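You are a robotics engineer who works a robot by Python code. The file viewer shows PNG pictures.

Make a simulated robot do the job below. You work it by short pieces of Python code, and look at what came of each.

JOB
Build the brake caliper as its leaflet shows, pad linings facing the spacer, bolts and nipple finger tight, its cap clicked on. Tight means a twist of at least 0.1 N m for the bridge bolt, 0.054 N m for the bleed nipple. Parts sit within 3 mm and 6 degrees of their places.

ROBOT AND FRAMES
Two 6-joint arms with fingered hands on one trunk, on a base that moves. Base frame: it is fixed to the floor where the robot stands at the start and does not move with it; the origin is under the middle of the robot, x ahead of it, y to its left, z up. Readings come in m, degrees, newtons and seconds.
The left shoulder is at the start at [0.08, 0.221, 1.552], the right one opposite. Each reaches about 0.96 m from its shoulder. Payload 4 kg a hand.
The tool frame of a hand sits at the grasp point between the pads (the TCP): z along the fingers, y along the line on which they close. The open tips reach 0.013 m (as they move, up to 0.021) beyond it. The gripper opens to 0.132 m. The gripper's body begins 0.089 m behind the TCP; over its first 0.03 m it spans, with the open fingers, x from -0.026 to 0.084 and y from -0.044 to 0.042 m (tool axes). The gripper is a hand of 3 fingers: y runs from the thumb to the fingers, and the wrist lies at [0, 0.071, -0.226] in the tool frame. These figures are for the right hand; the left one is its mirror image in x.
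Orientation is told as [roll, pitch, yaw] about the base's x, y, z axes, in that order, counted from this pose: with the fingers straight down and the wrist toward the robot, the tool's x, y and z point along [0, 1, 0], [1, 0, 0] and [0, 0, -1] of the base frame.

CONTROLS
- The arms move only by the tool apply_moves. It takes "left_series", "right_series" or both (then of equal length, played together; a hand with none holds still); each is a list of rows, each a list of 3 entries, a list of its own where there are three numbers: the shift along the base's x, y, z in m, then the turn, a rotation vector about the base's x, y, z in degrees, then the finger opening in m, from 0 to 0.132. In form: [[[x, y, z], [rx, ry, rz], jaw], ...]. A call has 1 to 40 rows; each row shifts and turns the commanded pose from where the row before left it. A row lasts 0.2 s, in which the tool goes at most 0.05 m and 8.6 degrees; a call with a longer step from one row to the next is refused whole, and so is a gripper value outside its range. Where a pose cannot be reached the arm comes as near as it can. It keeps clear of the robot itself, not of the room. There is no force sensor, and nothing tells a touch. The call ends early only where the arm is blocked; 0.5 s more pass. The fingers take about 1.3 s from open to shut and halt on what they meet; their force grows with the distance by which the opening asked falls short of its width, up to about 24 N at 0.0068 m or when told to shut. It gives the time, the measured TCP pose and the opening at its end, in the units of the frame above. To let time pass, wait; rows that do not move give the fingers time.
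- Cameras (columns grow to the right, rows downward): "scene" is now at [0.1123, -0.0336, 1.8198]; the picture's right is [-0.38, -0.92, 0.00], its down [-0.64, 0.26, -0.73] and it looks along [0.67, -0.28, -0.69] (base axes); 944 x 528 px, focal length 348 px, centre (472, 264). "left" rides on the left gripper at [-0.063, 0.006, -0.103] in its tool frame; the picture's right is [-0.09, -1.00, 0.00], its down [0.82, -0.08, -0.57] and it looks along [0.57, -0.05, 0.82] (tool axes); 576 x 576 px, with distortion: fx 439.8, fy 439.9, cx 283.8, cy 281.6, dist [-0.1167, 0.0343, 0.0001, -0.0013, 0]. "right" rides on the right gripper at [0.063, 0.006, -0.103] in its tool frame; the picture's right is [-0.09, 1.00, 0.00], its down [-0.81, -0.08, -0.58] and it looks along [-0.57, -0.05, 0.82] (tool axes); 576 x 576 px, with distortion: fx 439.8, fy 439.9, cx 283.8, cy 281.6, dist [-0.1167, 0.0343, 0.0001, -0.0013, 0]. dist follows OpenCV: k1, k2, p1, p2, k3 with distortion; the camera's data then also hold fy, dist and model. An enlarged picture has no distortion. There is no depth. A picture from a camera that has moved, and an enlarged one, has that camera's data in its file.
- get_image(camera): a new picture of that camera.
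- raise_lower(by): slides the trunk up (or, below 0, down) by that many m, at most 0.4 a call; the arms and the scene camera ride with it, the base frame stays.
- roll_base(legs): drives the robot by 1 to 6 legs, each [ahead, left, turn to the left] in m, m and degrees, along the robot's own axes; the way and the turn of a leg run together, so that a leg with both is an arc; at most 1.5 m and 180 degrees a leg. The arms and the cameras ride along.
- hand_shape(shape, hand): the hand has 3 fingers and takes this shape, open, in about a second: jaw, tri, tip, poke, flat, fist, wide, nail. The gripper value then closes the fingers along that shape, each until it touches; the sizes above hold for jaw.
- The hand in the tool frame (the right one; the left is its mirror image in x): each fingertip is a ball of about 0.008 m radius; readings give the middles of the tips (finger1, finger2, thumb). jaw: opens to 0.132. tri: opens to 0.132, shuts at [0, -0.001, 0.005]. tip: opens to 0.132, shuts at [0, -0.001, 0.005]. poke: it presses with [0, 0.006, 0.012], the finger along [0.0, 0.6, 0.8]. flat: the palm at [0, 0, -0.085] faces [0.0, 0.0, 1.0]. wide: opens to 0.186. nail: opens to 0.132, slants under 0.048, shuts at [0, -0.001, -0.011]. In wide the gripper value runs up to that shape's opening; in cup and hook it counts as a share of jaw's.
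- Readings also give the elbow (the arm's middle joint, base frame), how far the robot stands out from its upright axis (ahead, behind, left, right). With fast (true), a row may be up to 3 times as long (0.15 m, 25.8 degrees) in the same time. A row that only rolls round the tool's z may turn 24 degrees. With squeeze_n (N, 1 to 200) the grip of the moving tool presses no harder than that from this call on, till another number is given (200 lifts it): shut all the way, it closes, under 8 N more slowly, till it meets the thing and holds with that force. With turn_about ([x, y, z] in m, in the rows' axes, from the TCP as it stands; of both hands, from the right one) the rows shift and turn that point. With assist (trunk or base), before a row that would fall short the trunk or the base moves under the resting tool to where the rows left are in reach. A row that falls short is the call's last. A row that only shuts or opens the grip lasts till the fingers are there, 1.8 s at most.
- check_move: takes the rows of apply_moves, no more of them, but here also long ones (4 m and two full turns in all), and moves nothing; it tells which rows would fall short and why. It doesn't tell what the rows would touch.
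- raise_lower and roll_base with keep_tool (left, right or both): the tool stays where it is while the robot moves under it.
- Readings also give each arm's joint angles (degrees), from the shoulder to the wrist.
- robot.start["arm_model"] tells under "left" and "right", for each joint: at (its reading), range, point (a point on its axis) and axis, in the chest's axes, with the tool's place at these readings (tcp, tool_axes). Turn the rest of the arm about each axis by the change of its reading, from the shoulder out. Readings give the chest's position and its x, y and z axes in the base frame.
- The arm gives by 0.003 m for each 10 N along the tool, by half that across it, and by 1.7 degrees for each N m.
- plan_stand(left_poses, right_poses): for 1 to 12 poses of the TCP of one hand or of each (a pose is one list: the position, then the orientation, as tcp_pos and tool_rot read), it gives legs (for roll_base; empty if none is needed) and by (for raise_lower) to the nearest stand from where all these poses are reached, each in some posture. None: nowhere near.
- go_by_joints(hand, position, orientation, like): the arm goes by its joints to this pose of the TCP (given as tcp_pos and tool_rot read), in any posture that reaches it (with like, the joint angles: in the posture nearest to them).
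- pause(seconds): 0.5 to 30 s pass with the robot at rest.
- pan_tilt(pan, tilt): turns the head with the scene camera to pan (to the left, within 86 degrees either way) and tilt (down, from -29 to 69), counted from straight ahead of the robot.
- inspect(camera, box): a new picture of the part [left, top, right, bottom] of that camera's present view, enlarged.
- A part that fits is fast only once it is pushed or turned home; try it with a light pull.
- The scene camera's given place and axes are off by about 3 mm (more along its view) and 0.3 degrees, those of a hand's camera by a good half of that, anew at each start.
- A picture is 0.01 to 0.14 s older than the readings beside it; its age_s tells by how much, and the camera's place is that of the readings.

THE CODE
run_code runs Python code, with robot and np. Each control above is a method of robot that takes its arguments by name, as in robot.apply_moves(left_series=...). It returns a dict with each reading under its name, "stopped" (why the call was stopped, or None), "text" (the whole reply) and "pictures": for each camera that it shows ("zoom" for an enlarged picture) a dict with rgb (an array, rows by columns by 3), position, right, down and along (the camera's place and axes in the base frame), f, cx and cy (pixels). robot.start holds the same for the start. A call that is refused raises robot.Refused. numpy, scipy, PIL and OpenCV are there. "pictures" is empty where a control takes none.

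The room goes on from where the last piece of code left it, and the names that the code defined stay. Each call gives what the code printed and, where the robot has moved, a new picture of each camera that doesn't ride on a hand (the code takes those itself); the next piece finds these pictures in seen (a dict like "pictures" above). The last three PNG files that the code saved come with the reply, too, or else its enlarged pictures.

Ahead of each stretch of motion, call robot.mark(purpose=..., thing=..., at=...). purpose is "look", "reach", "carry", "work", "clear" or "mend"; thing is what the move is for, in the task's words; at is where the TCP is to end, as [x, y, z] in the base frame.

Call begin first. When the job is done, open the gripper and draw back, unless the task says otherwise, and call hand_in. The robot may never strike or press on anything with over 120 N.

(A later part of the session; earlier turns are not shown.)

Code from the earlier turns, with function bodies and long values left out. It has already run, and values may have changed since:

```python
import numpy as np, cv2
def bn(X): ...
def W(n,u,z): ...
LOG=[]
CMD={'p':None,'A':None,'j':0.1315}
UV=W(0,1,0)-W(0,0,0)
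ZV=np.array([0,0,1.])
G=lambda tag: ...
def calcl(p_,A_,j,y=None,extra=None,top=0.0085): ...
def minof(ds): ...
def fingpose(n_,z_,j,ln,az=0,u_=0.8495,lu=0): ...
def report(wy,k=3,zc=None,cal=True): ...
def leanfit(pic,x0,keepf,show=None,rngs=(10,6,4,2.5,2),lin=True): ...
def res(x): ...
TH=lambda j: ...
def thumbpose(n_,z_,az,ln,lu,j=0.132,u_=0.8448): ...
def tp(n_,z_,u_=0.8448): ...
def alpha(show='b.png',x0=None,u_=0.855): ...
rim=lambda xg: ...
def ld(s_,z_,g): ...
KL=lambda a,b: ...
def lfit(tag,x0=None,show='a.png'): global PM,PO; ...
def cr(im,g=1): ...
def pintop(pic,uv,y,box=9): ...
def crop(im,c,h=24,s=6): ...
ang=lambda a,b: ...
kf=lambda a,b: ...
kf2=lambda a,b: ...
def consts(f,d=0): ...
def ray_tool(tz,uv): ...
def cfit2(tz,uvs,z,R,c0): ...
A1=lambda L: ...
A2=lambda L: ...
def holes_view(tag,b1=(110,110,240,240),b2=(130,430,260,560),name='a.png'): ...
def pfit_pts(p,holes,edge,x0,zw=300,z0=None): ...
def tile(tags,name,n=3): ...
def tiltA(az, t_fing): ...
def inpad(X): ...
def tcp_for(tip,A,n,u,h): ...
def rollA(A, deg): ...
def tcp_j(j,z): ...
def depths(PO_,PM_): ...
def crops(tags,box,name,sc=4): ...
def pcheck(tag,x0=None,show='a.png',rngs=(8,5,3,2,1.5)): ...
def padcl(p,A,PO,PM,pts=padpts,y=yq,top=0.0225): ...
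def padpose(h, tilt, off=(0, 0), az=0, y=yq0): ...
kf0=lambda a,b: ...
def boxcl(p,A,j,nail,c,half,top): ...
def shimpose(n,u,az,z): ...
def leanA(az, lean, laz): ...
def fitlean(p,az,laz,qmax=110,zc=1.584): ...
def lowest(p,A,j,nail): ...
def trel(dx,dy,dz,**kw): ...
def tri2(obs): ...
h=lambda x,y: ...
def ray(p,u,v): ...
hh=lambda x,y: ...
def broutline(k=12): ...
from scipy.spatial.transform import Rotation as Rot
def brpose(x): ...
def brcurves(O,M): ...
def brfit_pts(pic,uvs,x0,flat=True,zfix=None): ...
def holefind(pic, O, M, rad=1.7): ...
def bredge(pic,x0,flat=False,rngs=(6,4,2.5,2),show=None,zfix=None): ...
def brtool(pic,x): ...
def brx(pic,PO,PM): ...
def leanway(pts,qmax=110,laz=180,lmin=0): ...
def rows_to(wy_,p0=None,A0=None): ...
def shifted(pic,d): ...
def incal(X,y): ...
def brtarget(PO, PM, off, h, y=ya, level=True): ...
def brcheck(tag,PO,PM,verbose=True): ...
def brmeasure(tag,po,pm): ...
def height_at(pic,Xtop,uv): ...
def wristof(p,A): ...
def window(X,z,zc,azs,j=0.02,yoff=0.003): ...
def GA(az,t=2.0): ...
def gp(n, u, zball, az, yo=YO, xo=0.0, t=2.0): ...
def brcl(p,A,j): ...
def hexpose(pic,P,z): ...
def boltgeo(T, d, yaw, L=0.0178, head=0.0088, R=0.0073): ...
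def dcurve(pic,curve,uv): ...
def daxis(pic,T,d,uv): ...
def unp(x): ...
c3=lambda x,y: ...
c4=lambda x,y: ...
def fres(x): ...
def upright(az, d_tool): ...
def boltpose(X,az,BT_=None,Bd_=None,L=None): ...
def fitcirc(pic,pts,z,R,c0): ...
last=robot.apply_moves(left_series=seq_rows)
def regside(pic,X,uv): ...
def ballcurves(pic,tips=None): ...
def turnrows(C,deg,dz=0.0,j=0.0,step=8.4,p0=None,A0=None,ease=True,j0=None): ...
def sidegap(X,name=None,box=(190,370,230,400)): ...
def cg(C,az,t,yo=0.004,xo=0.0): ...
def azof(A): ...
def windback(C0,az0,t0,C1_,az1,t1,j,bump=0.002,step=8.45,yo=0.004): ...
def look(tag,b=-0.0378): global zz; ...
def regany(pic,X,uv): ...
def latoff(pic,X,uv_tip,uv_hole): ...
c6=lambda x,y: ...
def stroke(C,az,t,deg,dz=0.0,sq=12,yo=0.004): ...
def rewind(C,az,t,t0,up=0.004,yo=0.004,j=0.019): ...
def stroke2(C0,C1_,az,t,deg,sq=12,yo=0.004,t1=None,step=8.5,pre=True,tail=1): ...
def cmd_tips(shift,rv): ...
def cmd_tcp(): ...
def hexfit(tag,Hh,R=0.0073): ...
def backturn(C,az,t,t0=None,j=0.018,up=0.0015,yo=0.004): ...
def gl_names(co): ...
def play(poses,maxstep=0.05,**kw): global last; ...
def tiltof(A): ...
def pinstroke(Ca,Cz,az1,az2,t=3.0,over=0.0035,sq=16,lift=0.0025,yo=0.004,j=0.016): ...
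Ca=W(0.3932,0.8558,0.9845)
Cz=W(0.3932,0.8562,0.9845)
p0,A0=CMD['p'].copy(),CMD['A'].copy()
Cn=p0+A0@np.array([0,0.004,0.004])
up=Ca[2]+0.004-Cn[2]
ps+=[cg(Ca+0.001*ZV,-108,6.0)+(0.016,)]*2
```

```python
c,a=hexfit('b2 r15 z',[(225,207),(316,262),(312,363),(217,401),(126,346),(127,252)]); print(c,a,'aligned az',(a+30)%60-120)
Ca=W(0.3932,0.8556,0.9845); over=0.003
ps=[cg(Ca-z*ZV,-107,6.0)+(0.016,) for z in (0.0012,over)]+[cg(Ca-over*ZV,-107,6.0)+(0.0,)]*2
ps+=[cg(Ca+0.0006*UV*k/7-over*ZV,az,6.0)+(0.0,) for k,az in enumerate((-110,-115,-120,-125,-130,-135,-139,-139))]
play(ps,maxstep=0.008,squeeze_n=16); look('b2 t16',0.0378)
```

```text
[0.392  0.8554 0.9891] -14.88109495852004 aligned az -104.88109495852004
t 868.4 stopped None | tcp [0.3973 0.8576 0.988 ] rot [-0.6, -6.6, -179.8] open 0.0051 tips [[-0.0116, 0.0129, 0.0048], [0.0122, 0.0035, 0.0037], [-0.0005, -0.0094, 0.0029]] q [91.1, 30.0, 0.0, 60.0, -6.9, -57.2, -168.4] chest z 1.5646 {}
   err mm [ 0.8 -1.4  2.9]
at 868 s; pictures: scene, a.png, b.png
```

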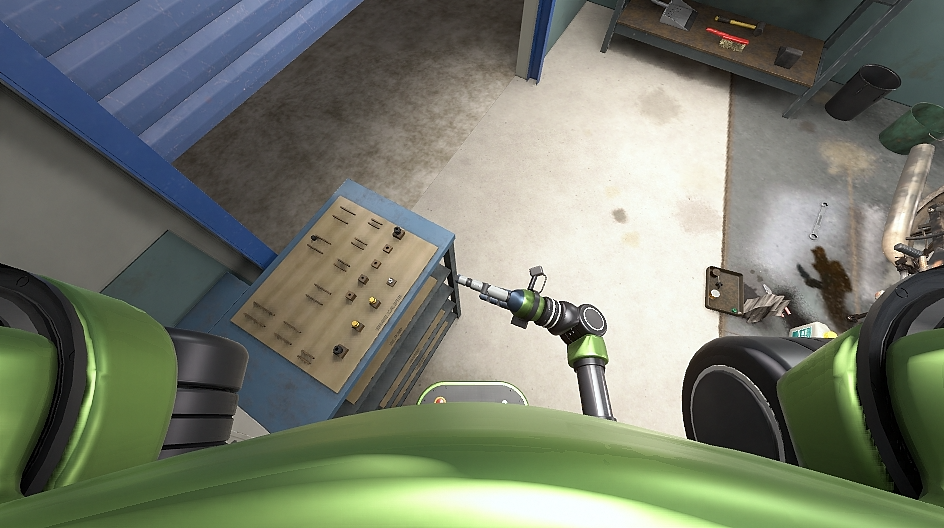

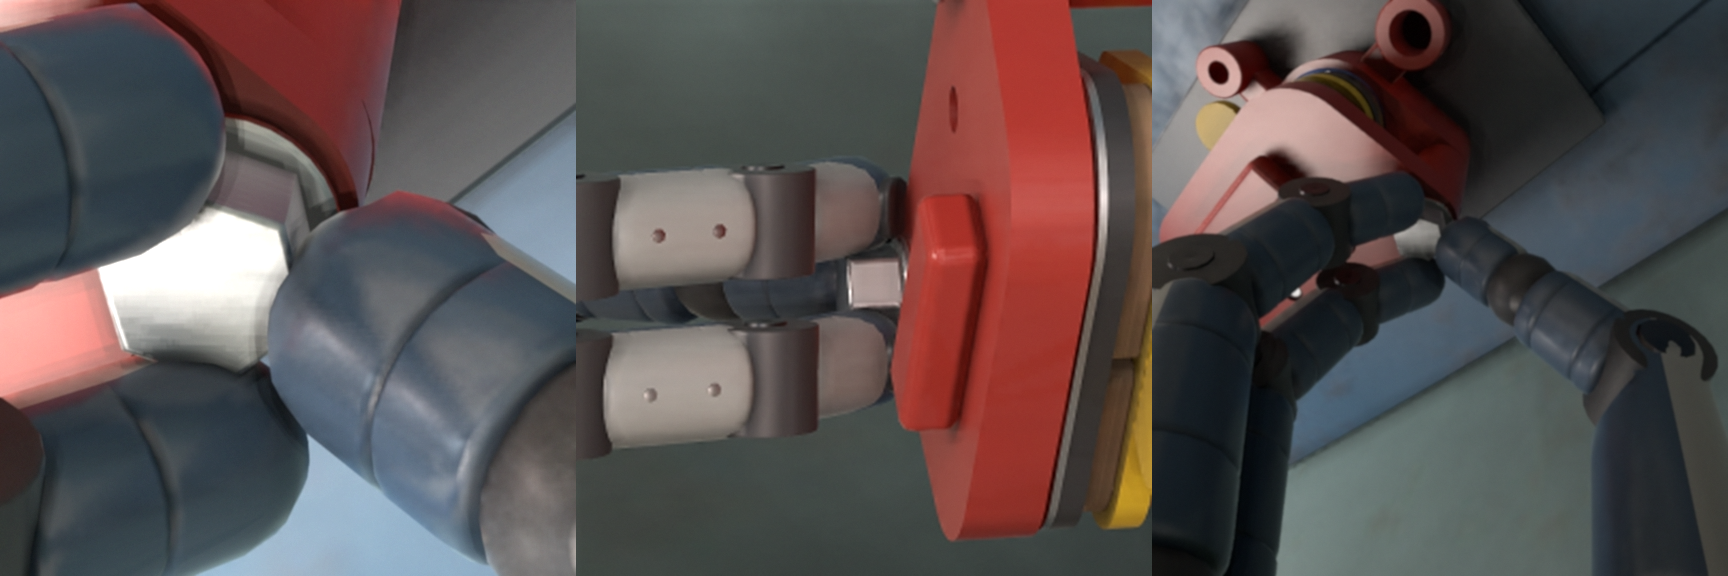

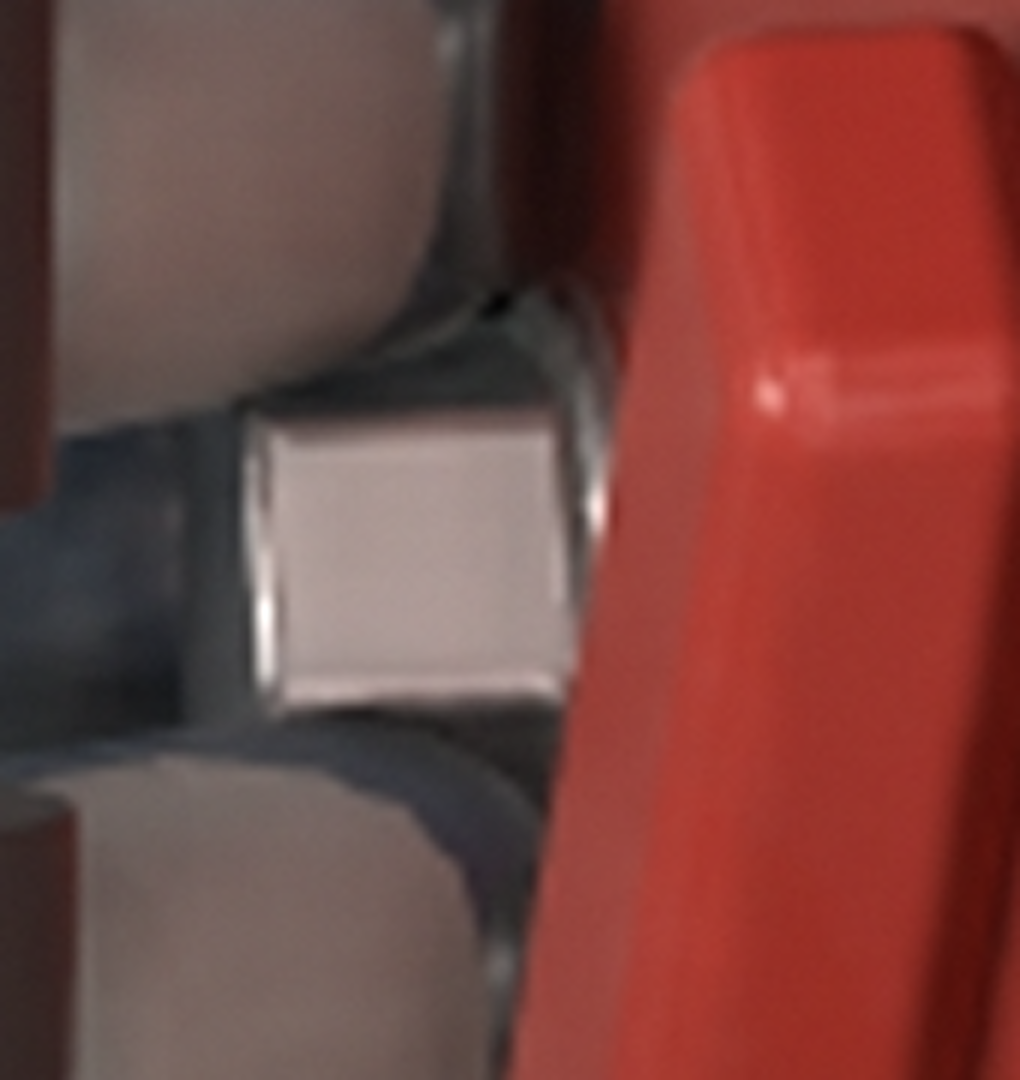

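```python
def cgr(C,az,t,roll=0.0,yo=0.004):
    A=tiltA(az,t)
    if roll:
        A2=Rot.from_rotvec(A[:,1]*np.radians(roll)).as_matrix()@A
        if (A2[2,0]>0)!=(roll>0): A2=Rot.from_rotvec(-A[:,1]*np.radians(roll)).as_matrix()@A
        A=A2
    return C-A@np.array([0,yo,0.004]),A
def regrip(Ca,az1,t,roll=0.0,lift=0.004,j=0.016,hold=0.001):
    p0,A0=CMD['p'].copy(),CMD['A'].copy(); az0=azof(A0); t0=tiltof(A0); r0=float(np.degrees(np.arcsin(A0[2,0])))
    while az0>az1: az0-=360
    while az1-az0>360: az0+=360
    Cn=p0+A0@np.array([0,0.004,0.004]); up=Ca[2]+lift-Cn[2]
    ps=[(p0+0.5*up*ZV,A0,0.011),(p0+up*ZV,A0,j+0.001)]
    m=max(1,int(np.ceil(np.linalg.norm([az1-az0,t-t0,roll-r0])/8.2)))
    for k in range(1,m+1): ps.append(cgr(Cn+up*ZV+(Ca+lift*ZV-Cn-up*ZV)*k/m,az0+(az1-az0)*k/m,t0+(t-t0)*k/m,r0+(roll-r0)*k/m)+(j,))
    return ps+[cgr(Ca+hold*ZV,az1,t,roll)+(j,)]
def drive(Ca,Cz,az1,az2,t,roll=0.0,roll2=None,over=0.003,j=0.016,step=6.0):
    roll2=roll if roll2 is None else roll2
    ps=[cgr(Ca-z*ZV,az1,t,roll)+(j,) for z in (over*0.4,over)]+[cgr(Ca-over*ZV,az1,t,roll)+(0.0,)]*2
    m=int(np.ceil((az1-az2)/step))+1; w=np.ones(m); w[0]=w[-1]=0.5
    for u_ in np.cumsum(w)/w.sum(): ps.append(cgr(Ca+(Cz-Ca)*u_-over*ZV,az1+(az2-az1)*u_,t,roll+(roll2-roll)*u_)+(0.0,))
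    return ps+[ps[-1]]
Ca=W(0.3926,0.8552,0.9847); Cz=W(0.3930,0.8560,0.9845)
ps=regrip(Ca,-66,6.0,1.5)+drive(Ca,Cz,-66,-112,6.0,1.5,0.5)
print(len(ps),robot.check_move(left_series=rows_to(ps))['text'][:40])
play(ps,maxstep=0.008,squeeze_n=20); look('b2 t17',0.0378)
```

```text
26 every row is in reach
left fingertips at
t 874.5 stopped None | tcp [0.395  0.8624 0.9883] rot [0.0, -6.5, -152.9] open 0.0056 tips [[-0.0119, 0.0123, 0.0045], [0.0114, -0.0003, 0.0014], [-0.0002, -0.0073, 0.0019]] q [89.8, 31.4, 0.0, 57.6, -22.2, -63.3, -136.6] chest z 1.5649 {}
   err mm [0.4 2.3 3.2]
at 875 s; pictures: scene, a.png, b.png
```

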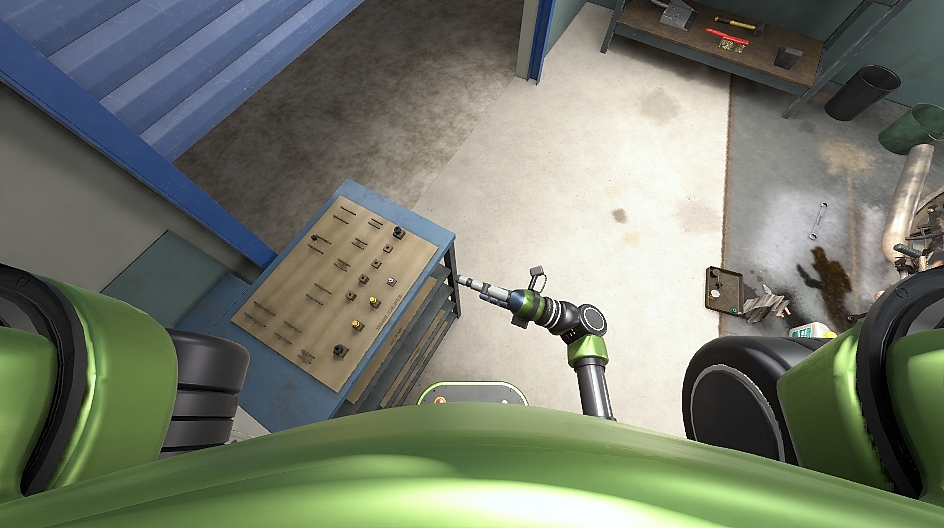

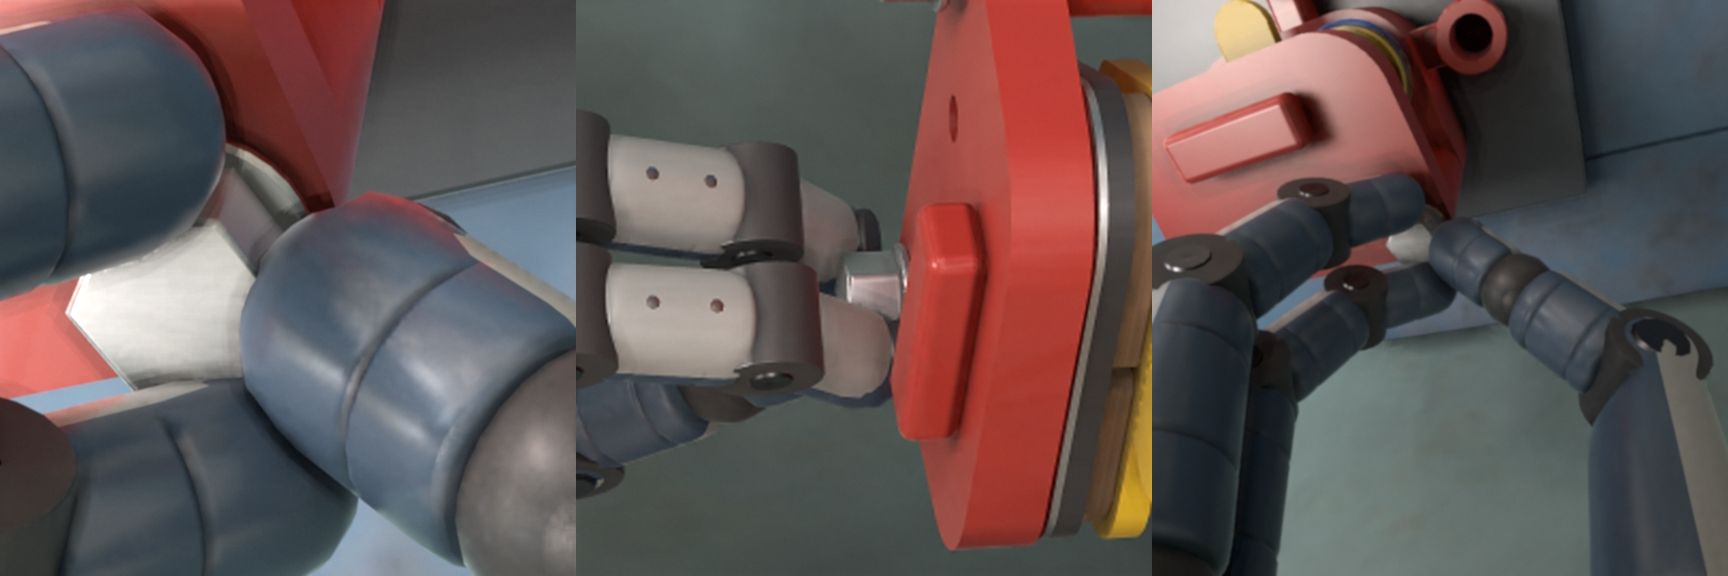

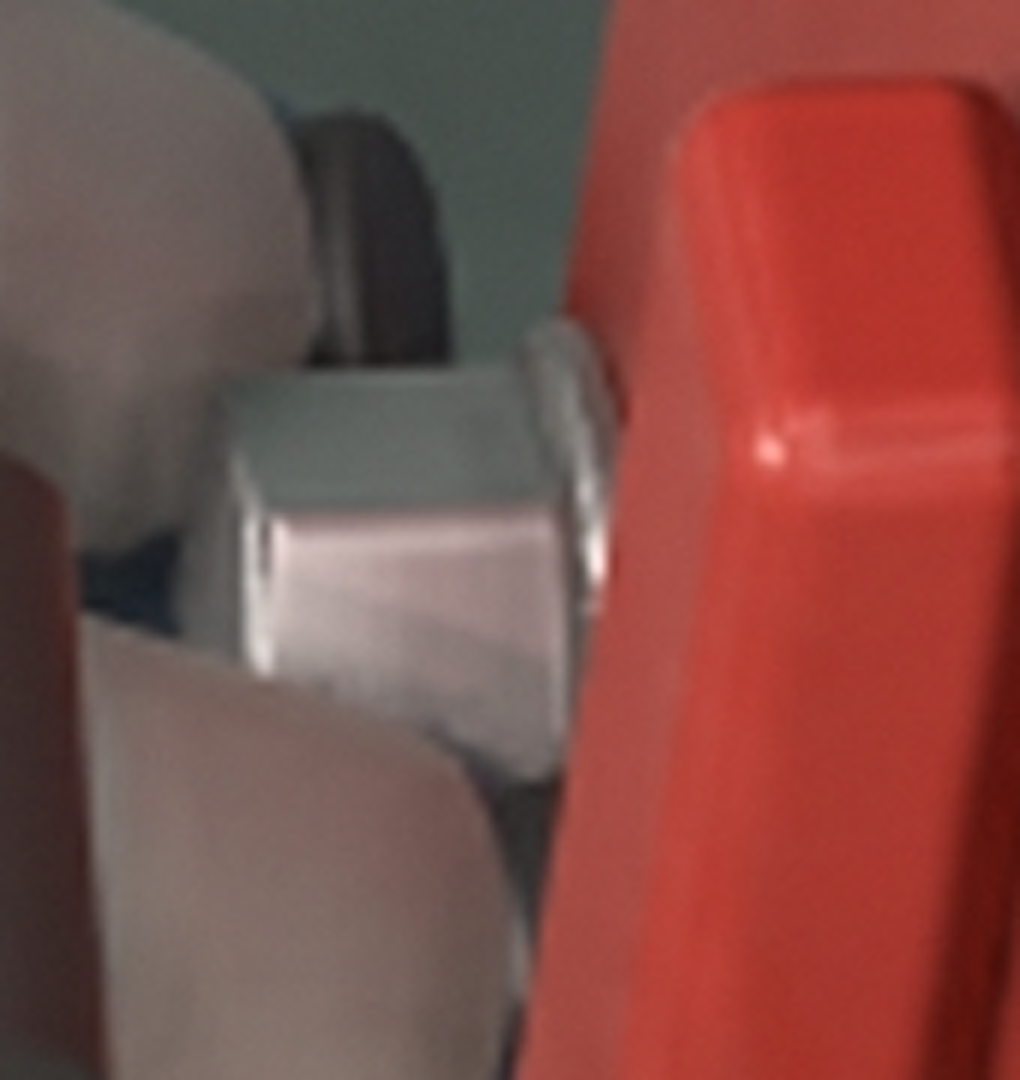

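```python
import inspect as _i
look('t17b',b=0.0378)
print(last['text'][:1500])
```

```text
time: 874.5
left_tcp_pos: [1.2523, 0.013, 0.9883]
left_tool_rot: [0.0, -6.5, -152.9]
left_opening: 0.0056
left_shape: jaw
left_fingertips: [[-0.0119, 0.0123, 0.0045], [0.0114, -0.0003, 0.0014], [-0.0002, -0.0073, 0.0019]]
left_joint angles: [89.8, 31.4, 0.0, 57.6, -22.2, -63.3, -136.6]
left_elbow: [0.8756, 0.0563, 1.2641]
right_tcp_pos: [0.3814, -0.1238, 1.1033]
right_tool_rot: [45.8, 66.6, -168.7]
right_opening: 0.1318
right_shape: jaw
right_fingertips: [[0.0128, 0.0743, 0.005], [-0.0113, 0.074, 0.0052], [-0.0003, -0.0761, 0.0036]]
right_joint angles: [1.6, -27.7, 0.0, 104.5, 114.8, -83.3, 54.9]
right_elbow: [0.2505, 0.3195, 1.2149]
left joints allow a turn about the tool's z of: [20.0, -50.0]
trunk travel left (down, up): [-0.818, 0.022]
robot x, y, heading: [0.4516, 0.2176, -100.5]
stands out: [0.384, 0.29, 0.886, 0.292]
chest position: [0.4523, 0.2185, 1.5649]
chest axes: [[-0.1837, -0.983, 0.0001], [0.983, -0.1837, -0.0014], [0.0014, -0.0002, 1.0]]
head pan, tilt: [0.0, 66.1]
at 875 s; pictures: a.png, b.png
```

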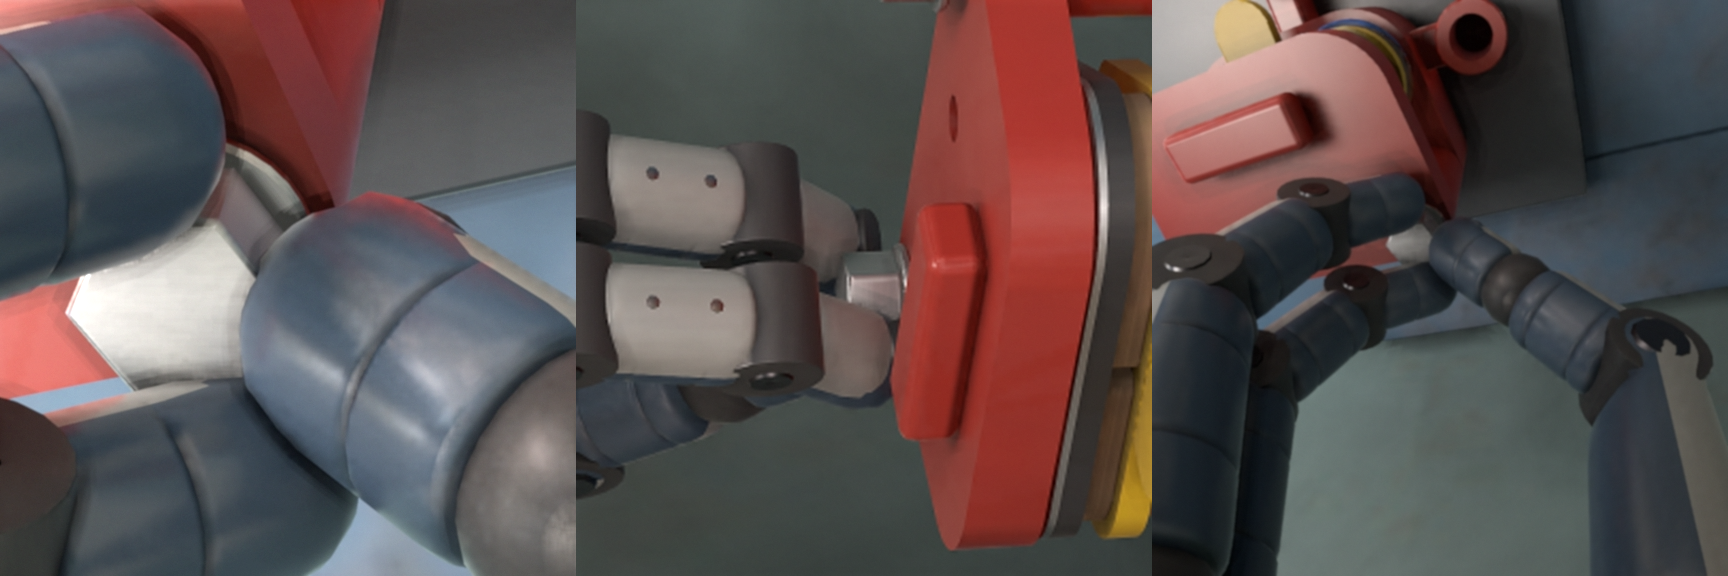

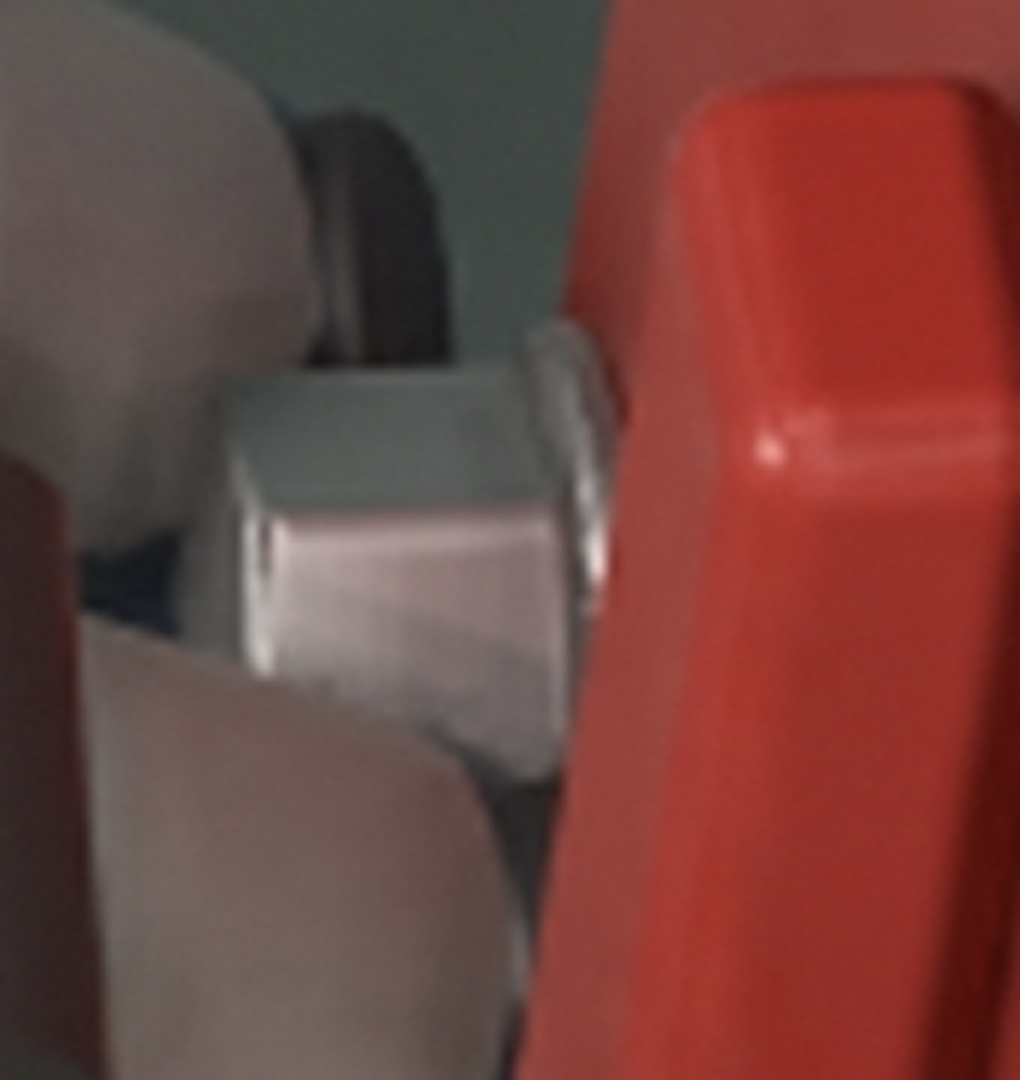

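```python
print(len(LOG))
seen_=set()
for p in LOG:
    if 'tips' in p:
        t=np.array(p['tips']); key=(round(t[0,0]*500),round(t[1,0]*500),round(t[2,0]*500))
        if key not in seen_:
            seen_.add(key); print(p.get('tag'),t.tolist())
print([p.get('tag') for p in LOG[-60:]])
```

```text
472
seal2 hover [[-0.0122, 0.0328, -0.0045], [0.0117, 0.0334, -0.005], [-0.0005, -0.0346, -0.0061]]
pad1d [[-0.0131, 0.0373, 0.0048], [0.0119, 0.0371, 0.0051], [0.0001, -0.0385, 0.0043]]
pad1 hov [[-0.0124, 0.0026, 0.0035], [0.0118, 0.0019, 0.0045], [-0.0011, -0.002, 0.001]]
['b1 t3', 'b2 hov', 'b2 hov z', 'b2 low z', 'b2 closed z', 'b2 lifted z', 'b2 cal hov', 'b2 cal z', 'b2 in0 z', 'b2 in1 z', 'b2 in1', 'b2 t1 z', 'b2 t1', 'b2 r1 z', 'b2 r1', 'b2 t2 z', 'b2 t2', 'b2 r2 z', 'b2 t3 z', 'b2 t3', 'b2 r3 z', 'b2 r3', 'b2 t4 z', 'b2 t4', 'b2 t5 z', 'b2 t5', 'b2 r5 z', 'b2 r5', 'b2 t6 z', 'b2 t6', 'b2 r6 z', 'b2 t7 z', 'b2 t7', 'b2 r7 z', 'b2 t8 z', 'b2 t8', 'b2 t9 z', 'b2 t9', 'b2 r9 z', 'b2 r9', 'b2 t10 z', 'b2 t10', 'b2 t11 z', 'b2 t11', 'b2 t12 z', 'b2 t12', 'b2 t13 z', 'b2 t13', 'b2 t14 z', 'b2 t14', 'b2 t15 z', 'b2 t15', 'b2 r15 z', 'b2 r15', 'b2 t16 z', 'b2 t16', 'b2 t17 z', 'b2 t17', 't17b z', 't17b']
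at 875 s; pictures: none, as the robot has not moved
```

```python
for p in LOG[-62:]:
    if p['tag'].endswith(' z'):
        t=np.array(p['tips'])*1000; print(p['tag'],'az %.0f'%azof(p['A']),'cmd az %.1f meas %.1f'%(azof(p['cmdA']),azof(p['A'])),np.round(t,1).tolist(),'err tool',np.round(p['A'].T@(p['tcp']-p['cmd'])*1000,1))
print(robot.start['text'][:2500])
```

```text
b1 r1 z az -176 cmd az -175.0 meas -175.7 [[-12.8, 18.5, 5.2], [12.1, 18.0, 6.5], [-0.2, -18.5, 4.9]] err tool [0.2 1.3 0. ]
b1 t3 z az -115 cmd az -115.0 meas -115.4 [[-12.3, 8.3, 5.1], [11.9, 8.5, 4.6], [-0.4, -9.8, 3.6]] err tool [-1.3  0.4  1.4]
b2 hov z az 89 cmd az 90.0 meas 89.5 [[-11.3, 19.0, 5.3], [12.3, 17.7, 4.5], [-0.2, -19.1, 4.0]] err tool [ 1.4  1.1 -0.4]
b2 low z az 90 cmd az 90.5 meas 90.2 [[-11.3, 19.0, 5.3], [12.3, 17.7, 4.5], [-0.2, -19.1, 4.0]] err tool [ 0.6 -0.2 -0.2]
b2 closed z az 90 cmd az 90.5 meas 90.2 [[-11.7, 8.7, 5.2], [11.5, 7.0, 4.7], [-0.1, -10.3, 3.2]] err tool [ 0.3 -0.3 -0.2]
b2 lifted z az 90 cmd az 90.5 meas 90.0 [[-11.5, 7.5, 4.3], [11.5, 7.0, 4.7], [-0.1, -10.3, 3.2]] err tool [-0.2  0.8 -0.2]
b2 cal z az -173 cmd az -172.0 meas -172.6 [[-11.5, 7.5, 4.3], [11.5, 7.0, 4.7], [-0.2, -9.4, 2.0]] err tool [-0.1  1.5  1.1]
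b2 in0 z az -173 cmd az -172.0 meas -172.6 [[-11.5, 7.5, 4.3], [11.5, 7.0, 4.7], [-0.2, -9.4, 2.0]] err tool [-0.4 -0.   1.2]
b2 in1 z az -173 cmd az -172.0 meas -172.6 [[-12.0, 7.7, 4.8], [11.5, 7.0, 4.7], [-0.2, -9.4, 2.0]] err tool [-0.7  0.5  0.4]
b2 t1 z az -115 cmd az -115.0 meas -115.4 [[-12.0, 7.2, 5.2], [11.9, 7.0, 3.6], [-0.2, -9.4, 2.0]] err tool [-0.9 -0.2  0.9]
b2 r1 z az -172 cmd az -172.0 meas -172.2 [[-11.7, 18.0, 4.6], [11.1, 17.5, 4.8], [0.2, -19.6, 3.9]] err tool [0.3 0.  2.1]
b2 t2 z az -112 cmd az -114.0 meas -111.7 [[-11.2, 5.8, 5.1], [11.6, 6.8, 4.6], [0.4, -10.3, 4.4]] err tool [-0.5  1.1  1.2]
b2 r2 z az -173 cmd az -175.0 meas -172.5 [[-11.9, 16.8, 4.7], [12.6, 17.2, 4.9], [0.0, -19.2, 3.9]] err tool [3.2 2.5 1.4]
b2 t3 z az -114 cmd az -116.0 meas -113.5 [[-11.7, 6.7, 3.3], [11.7, 4.9, 3.1], [-0.3, -10.4, 3.9]] err tool [-0.8  1.6 -3.1]
b2 r3 z az -176 cmd az -178.0 meas -175.5 [[-11.6, 17.0, 4.3], [11.8, 17.6, 5.4], [0.6, -18.8, 3.2]] err tool [2.7 2.  1. ]
b2 t4 z az 45 cmd az -114.0 meas 44.7 [[-12.5, 13.2, 5.1], [12.2, 6.7, 5.2], [-0.2, -8.4, 3.5]] err tool [ -0.3 -10.9  -1. ]
b2 t5 z az -60 cmd az -60.0 meas -60.4 [[-12.3, 9.3, 4.2], [12.5, 3.8, 3.9], [0.4, -6.6, 2.6]] err tool [ 0.3 -0.6 -3. ]
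b2 r5 z az -59 cmd az -58.0 meas -58.5 [[-11.9, 18.5, 5.1], [11.9, 19.6, 4.7], [0.2, -19.2, 3.8]] err tool [-0.1  0.8 -0.3]
b2 t6 z az -142 cmd az -141.0 meas -141.5 [[-12.3, 5.7, 4.6], [12.3, 10.4, 4.1], [0.2, -8.4, 3.6]] err tool [-2.4 -1.8  0.2]
b2 r6 z az -81 cmd az -80.0 meas -80.8 [[-12.3, 16.9, 4.9], [12.0, 17.0, 4.9], [0.2, -18.3, 3.8]] err tool [-1.3 -0.8 -0.6]
b2 t7 z az -141 cmd az -140.0 meas -140.6 [[-12.0, 10.8, 4.1], [12.2, 9.3, 4.8], [0.2, -9.4, 2.1]] err tool [ 0.1 -0.4  0.9]
b2 r7 z az -81 cmd az -80.0 meas -80.6 [[-12.3, 16.1, 5.0], [12.0, 16.6, 5.2], [-0.2, -18.6, 3.8]] err tool [-0.8 -1.7  0.2]
b2 t8 z az -111 cmd az -110.0 meas -110.5 [[-12.0, 7.9, 3.0], [12.2, 8.1, 3.6], [0.3, -7.2, 0.9]] err tool [-1.6  0.6  0.4]
b2 t9 z az -140 cmd az -140.0 meas -140.4 [[-12.0, 7.3, 3.1], [11.6, 6.5, 2.9], [-0.2, -2.7, -1.5]] err tool [-0.6 -0.4 -3.8]
b2 r9 z az -102 cmd az -101.0 meas -101.6 [[-11.5, 15.6, 5.0], [11.4, 16.0, 5.4], [-0.3, -18.2, 3.7]] err tool [ 0.2 -0.3 -4.1]
b2 t10 z az -140 cmd az -140.0 meas -140.5 [[-12.1, 10.7, 3.7], [11.9, 2.3, 3.1], [0.1, -10.5, 2.9]] err tool [ 0.4 -0.1 -1.8]
b2 t11 z az -140 cmd az -140.0 meas -140.2 [[-12.2, 10.1, 3.1], [12.1, 7.7, 3.8], [-0.1, -8.7, 1.8]] err tool [ 1.2 -0.3 -1.7]
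b2 t12 z az -126 cmd az -126.0 meas -126.2 [[-12.0, 8.9, 4.1], [12.1, 7.7, 3.8], [-0.2, -8.3, 1.6]] err tool [-0.8  1.2 -1.9]
b2 t13 z az -141 cmd az -140.5 meas -140.6 [[-12.0, 8.9, 4.1], [11.4, 6.9, 4.2], [-0.4, -6.6, 1.2]] err tool [-0.8  0.7 -2.4]
b2 t14 z az -112 cmd az -112.0 meas -112.3 [[-11.9, 10.6, 4.7], [12.5, 0.5, 2.6], [0.2, -10.0, 2.0]] err tool [ 1.5  0.7 -4.3]
b2 t15 z az -138 cmd az -138.0 meas -138.1 [[-12.5, 8.7, 4.8], [12.1, -2.1, 0.7], [-0.5, -7.0, 1.4]] err tool [ 0.1 -0.8 -3. ]
b2 r15 z az -108 cmd az -108.0 meas -108.5 [[-11.3, 16.0, 5.7], [12.6, 15.9, 5.2], [-0.2, -17.1, 3.6]] err tool [-0.9 -0.  -0.3]
b2 t16 z az -139 cmd az -139.0 meas -139.3 [[-11.6, 12.9, 4.8], [12.2, 3.5, 3.7], [-0.5, -9.4, 2.9]] err tool [ 1.6  0.7 -2.9]
b2 t17 z az -112 cmd az -112.0 meas -112.4 [[-11.9, 12.3, 4.5], [11.4, -0.3, 1.4], [-0.2, -7.3, 1.9]] err tool [-0.5 -1.9 -3.5]
t17b z az -112 cmd az -112.0 meas -112.4 [[-11.9, 12.3, 4.5], [11.4, -0.3, 1.4], [-0.2, -7.3, 1.9]] err tool [-0.5 -1.9 -3.5]
time: 0.0
left_tcp_pos: [0.7277, 0.2202, 1.0211]
left_tool_rot: [0.1, -28.6, -0.1]
left_opening: 0.1315
left_shape: jaw
left_fingertips: [[-0.0119, 0.0734, 0.0057], [0.0122, 0.0744, 0.0051], [-0.0002, -0.0752, 0.0036]]
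left_joint angles: [0.0, 36.7, 0.0, 56.5, 0.0, -104.4, 0.0]
left_elbow: [0.338, 0.2211, 1.2747]
right_tcp_pos: [0.4805, -0.5939, 0.9835]
right_tool_rot: [-0.1, 0.1, 0.1]
right_opening: 0.1318
right_shape: jaw
right_fingertips: [[0.0128, 0.0743, 0.005], [-0.0113, 0.074, 0.0052], [-0.0003, -0.0761, 0.0036]]
right_joint angles: [38.5, 38.1, 0.0, 46.9, -26.4, -115.5, -43.5]
right_elbow: [0.2834, -0.3841, 1.2801]
trunk travel left (down, up): [-0.804, 0.036]
robot x, y, heading: [0.002, 0.0035, -0.1]
stands out: [0.807, 0.29, 0.291, 0.651]
chest position: [0.0049, -0.0009, 1.5515]
chest axes: [[1.0, 0.0, -0.0033], [0.0, 1.0, 0.001], [0.0033, -0.001, 1.0]]
head pan, tilt: [-22.5, 43.3]
at 875 s; pictures: none, as the robot has not moved
```

```python
def cgx(C,az,t,roll=0.0,xo=0.006,yo=0.0):
    p,A=cgr(C,az,t,roll,yo=yo); return p-A@np.array([xo,0,0]),A
CL=W(0.393,0.856,0.9843)
print(bn(CMD['p']+CMD['A']@np.array([0,0.004,0.004])))
p0,A0=CMD['p'].copy(),CMD['A'].copy()
ps=[(p0+0.0035*ZV,A0,0.011),(p0+0.007*ZV,A0,0.018)]
p1,A1=cgx(CL+0.004*ZV,-103,6,-2)
pm,Am=cgx(CL+0.004*ZV,-107.5,6,-0.8,xo=0.003,yo=0.002)
ps+=[(pm,Am,0.018),(p1,A1,0.018),(p1,A1,0.018)]
print(robot.check_move(left_series=rows_to(ps))['text'][:200], wristof(p1,A1))
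robot.mark(purpose='work',thing='bridge bolt',at=[float(x) for x in p1])
play(ps)
look('b2 r17',b=0.0378)
```

```text
[0.393  0.856  0.9815]
every row is in reach
left fingertips at the last pose, as now bent (base frame): [[1.226, 0.018, 0.99], [1.25, 0.005, 0.991], [1.249, 0.019, 0.989]] [0.3845 0.8102 1.2245]
t 876.1 stopped None | tcp [0.3875 0.8578 0.9914] rot [-2.5, -6.5, -143.9] open 0.0191 tips [[-0.012, 0.0168, 0.0056], [0.0121, 0.0182, 0.0052], [0.0003, -0.0174, 0.0039]] q [88.6, 31.7, 0.0, 57.8, -27.6, -69.3, -127.7] chest z 1.5649 {}
   err mm [ 0.1  0.  -1.1]
at 876 s; pictures: scene, a.png, b.png
```

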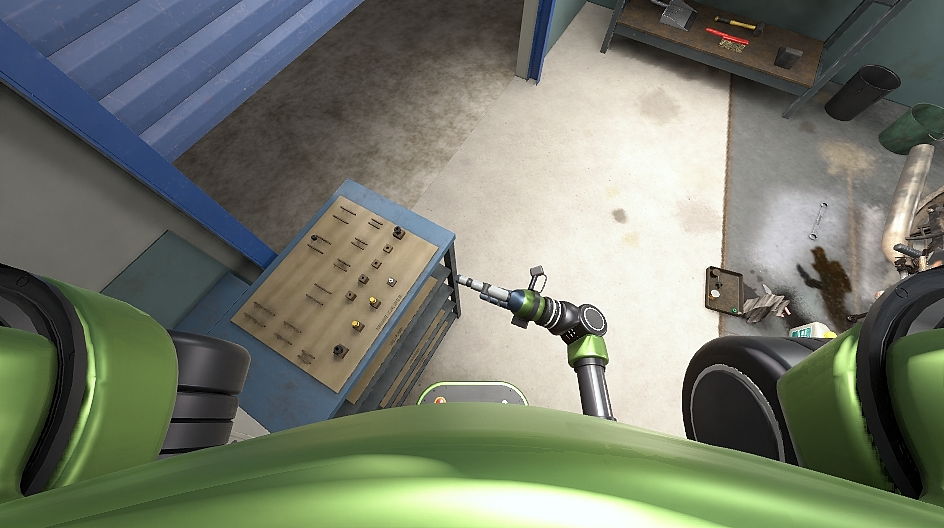

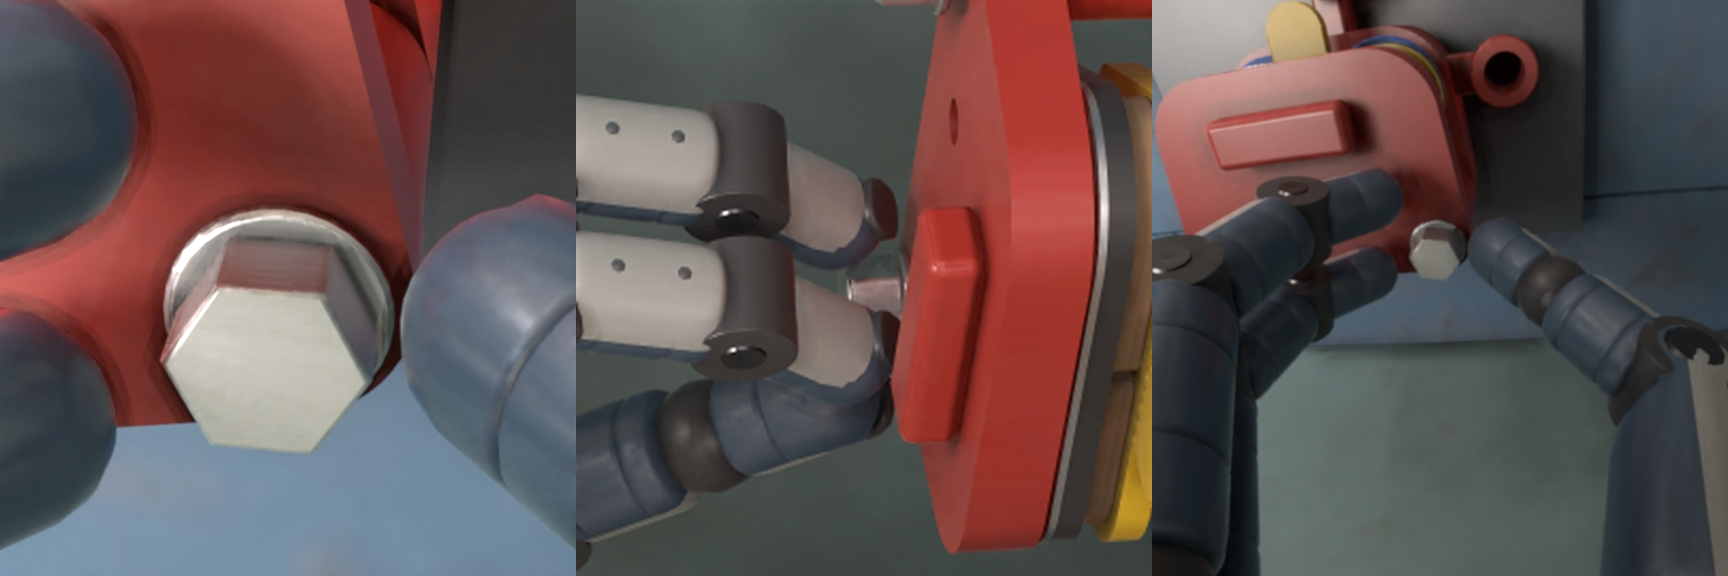

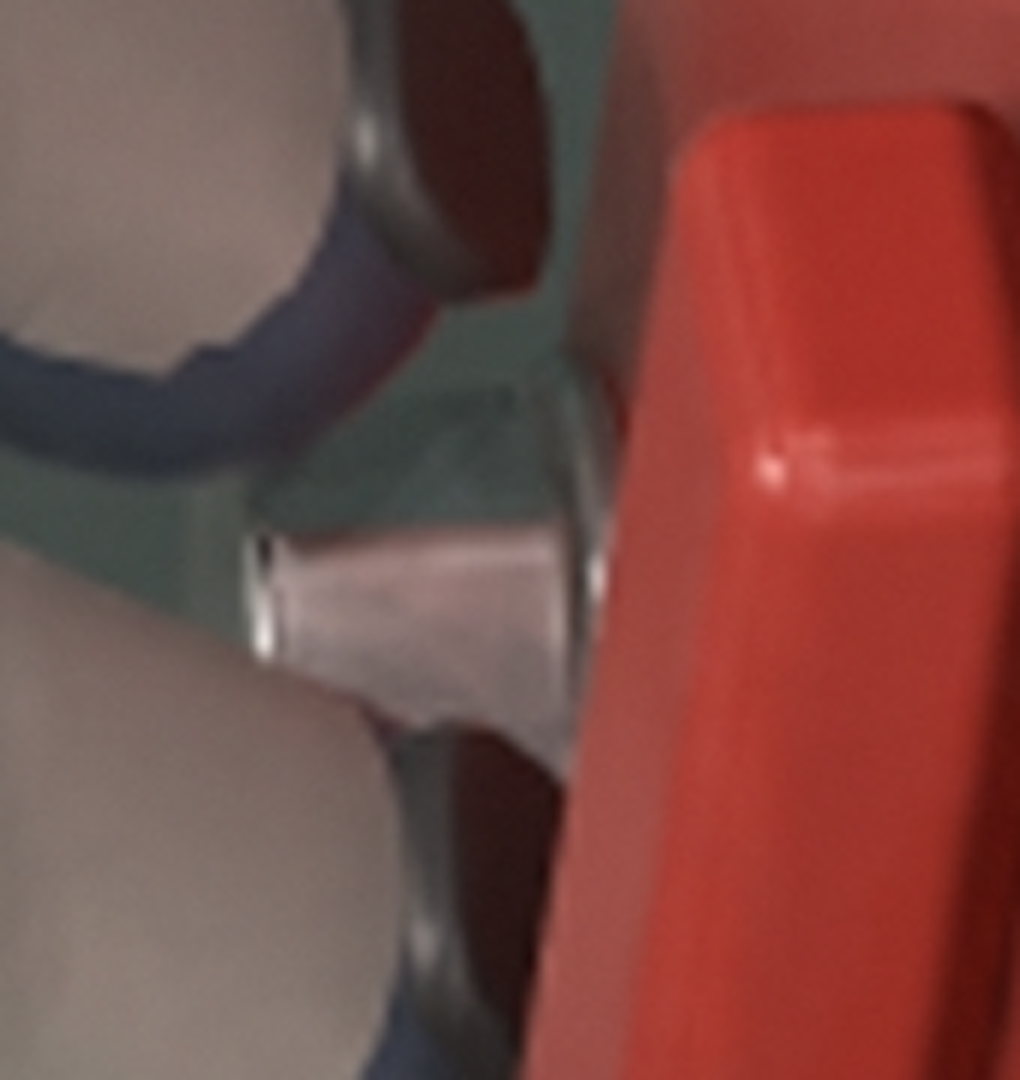

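```python
Hh=[(214,287),(326,292),(371,378),(312,452),(212,446),(163,365)]
c,a=hexfit('b2 r17 z',Hh); print(c,a,'aligned',(a+30)%60-120)
X=W(*c); print('in tool (cmd)',np.round(CMD['A'].T@(X-CMD['p'])*1000,1))
```

```text
[0.3917 0.8556 0.9894] 20.37934269003809 aligned -69.62065730996191
in tool (cmd) [4.8 0.8 3. ]
at 876 s; pictures: none, as the robot has not moved
```

```python
def pinchdrive(C,az1,az2,t,roll,over=0.003,j=0.018,step=5.0,xo=0.006,yo=0.0):
    ps=[cgx(C+z*ZV,az1,t,roll,xo,yo)+(j,) for z in (0.0005,-over)]+[cgx(C-over*ZV,az1,t,roll,xo,yo)+(0.0,)]*2
    m=int(np.ceil((az1-az2)/step))+1; w=np.ones(m); w[0]=w[-1]=0.5
    for u_ in np.cumsum(w)/w.sum(): ps.append(cgx(C-over*ZV,az1+(az2-az1)*u_,t,roll,xo,yo)+(0.0,))
    return ps+[ps[-1]]
CL=W(0.3921,0.8557,0.9843)
ps=pinchdrive(CL,-101,-131,6,-2)
print(robot.check_move(left_series=rows_to(ps))['text'][:60], max(wristof(p,A)[0] for p,A,_ in ps))
robot.mark(purpose='work',thing='bridge bolt',at=[float(x) for x in ps[-1][0]])
play(ps,squeeze_n=24)
look('b2 t18',b=0.0378)
```

```text
every row is in reach
left fingertips at the last pose, as n 0.38520873344447104
t 879.5 stopped None | tcp [0.3921 0.8591 0.9895] rot [-2.1, -6.4, -171.9] open 0.0035 tips [[-0.0124, -0.0059, 0.001], [0.0123, 0.0105, 0.0043], [-0.0002, -0.0119, 0.004]] q [90.4, 29.3, 0.0, 61.2, -13.4, -59.3, -158.9] chest z 1.5655 {}
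   err mm [ 4.2 -0.8  4. ]
at 880 s; pictures: scene, a.png, b.png
```

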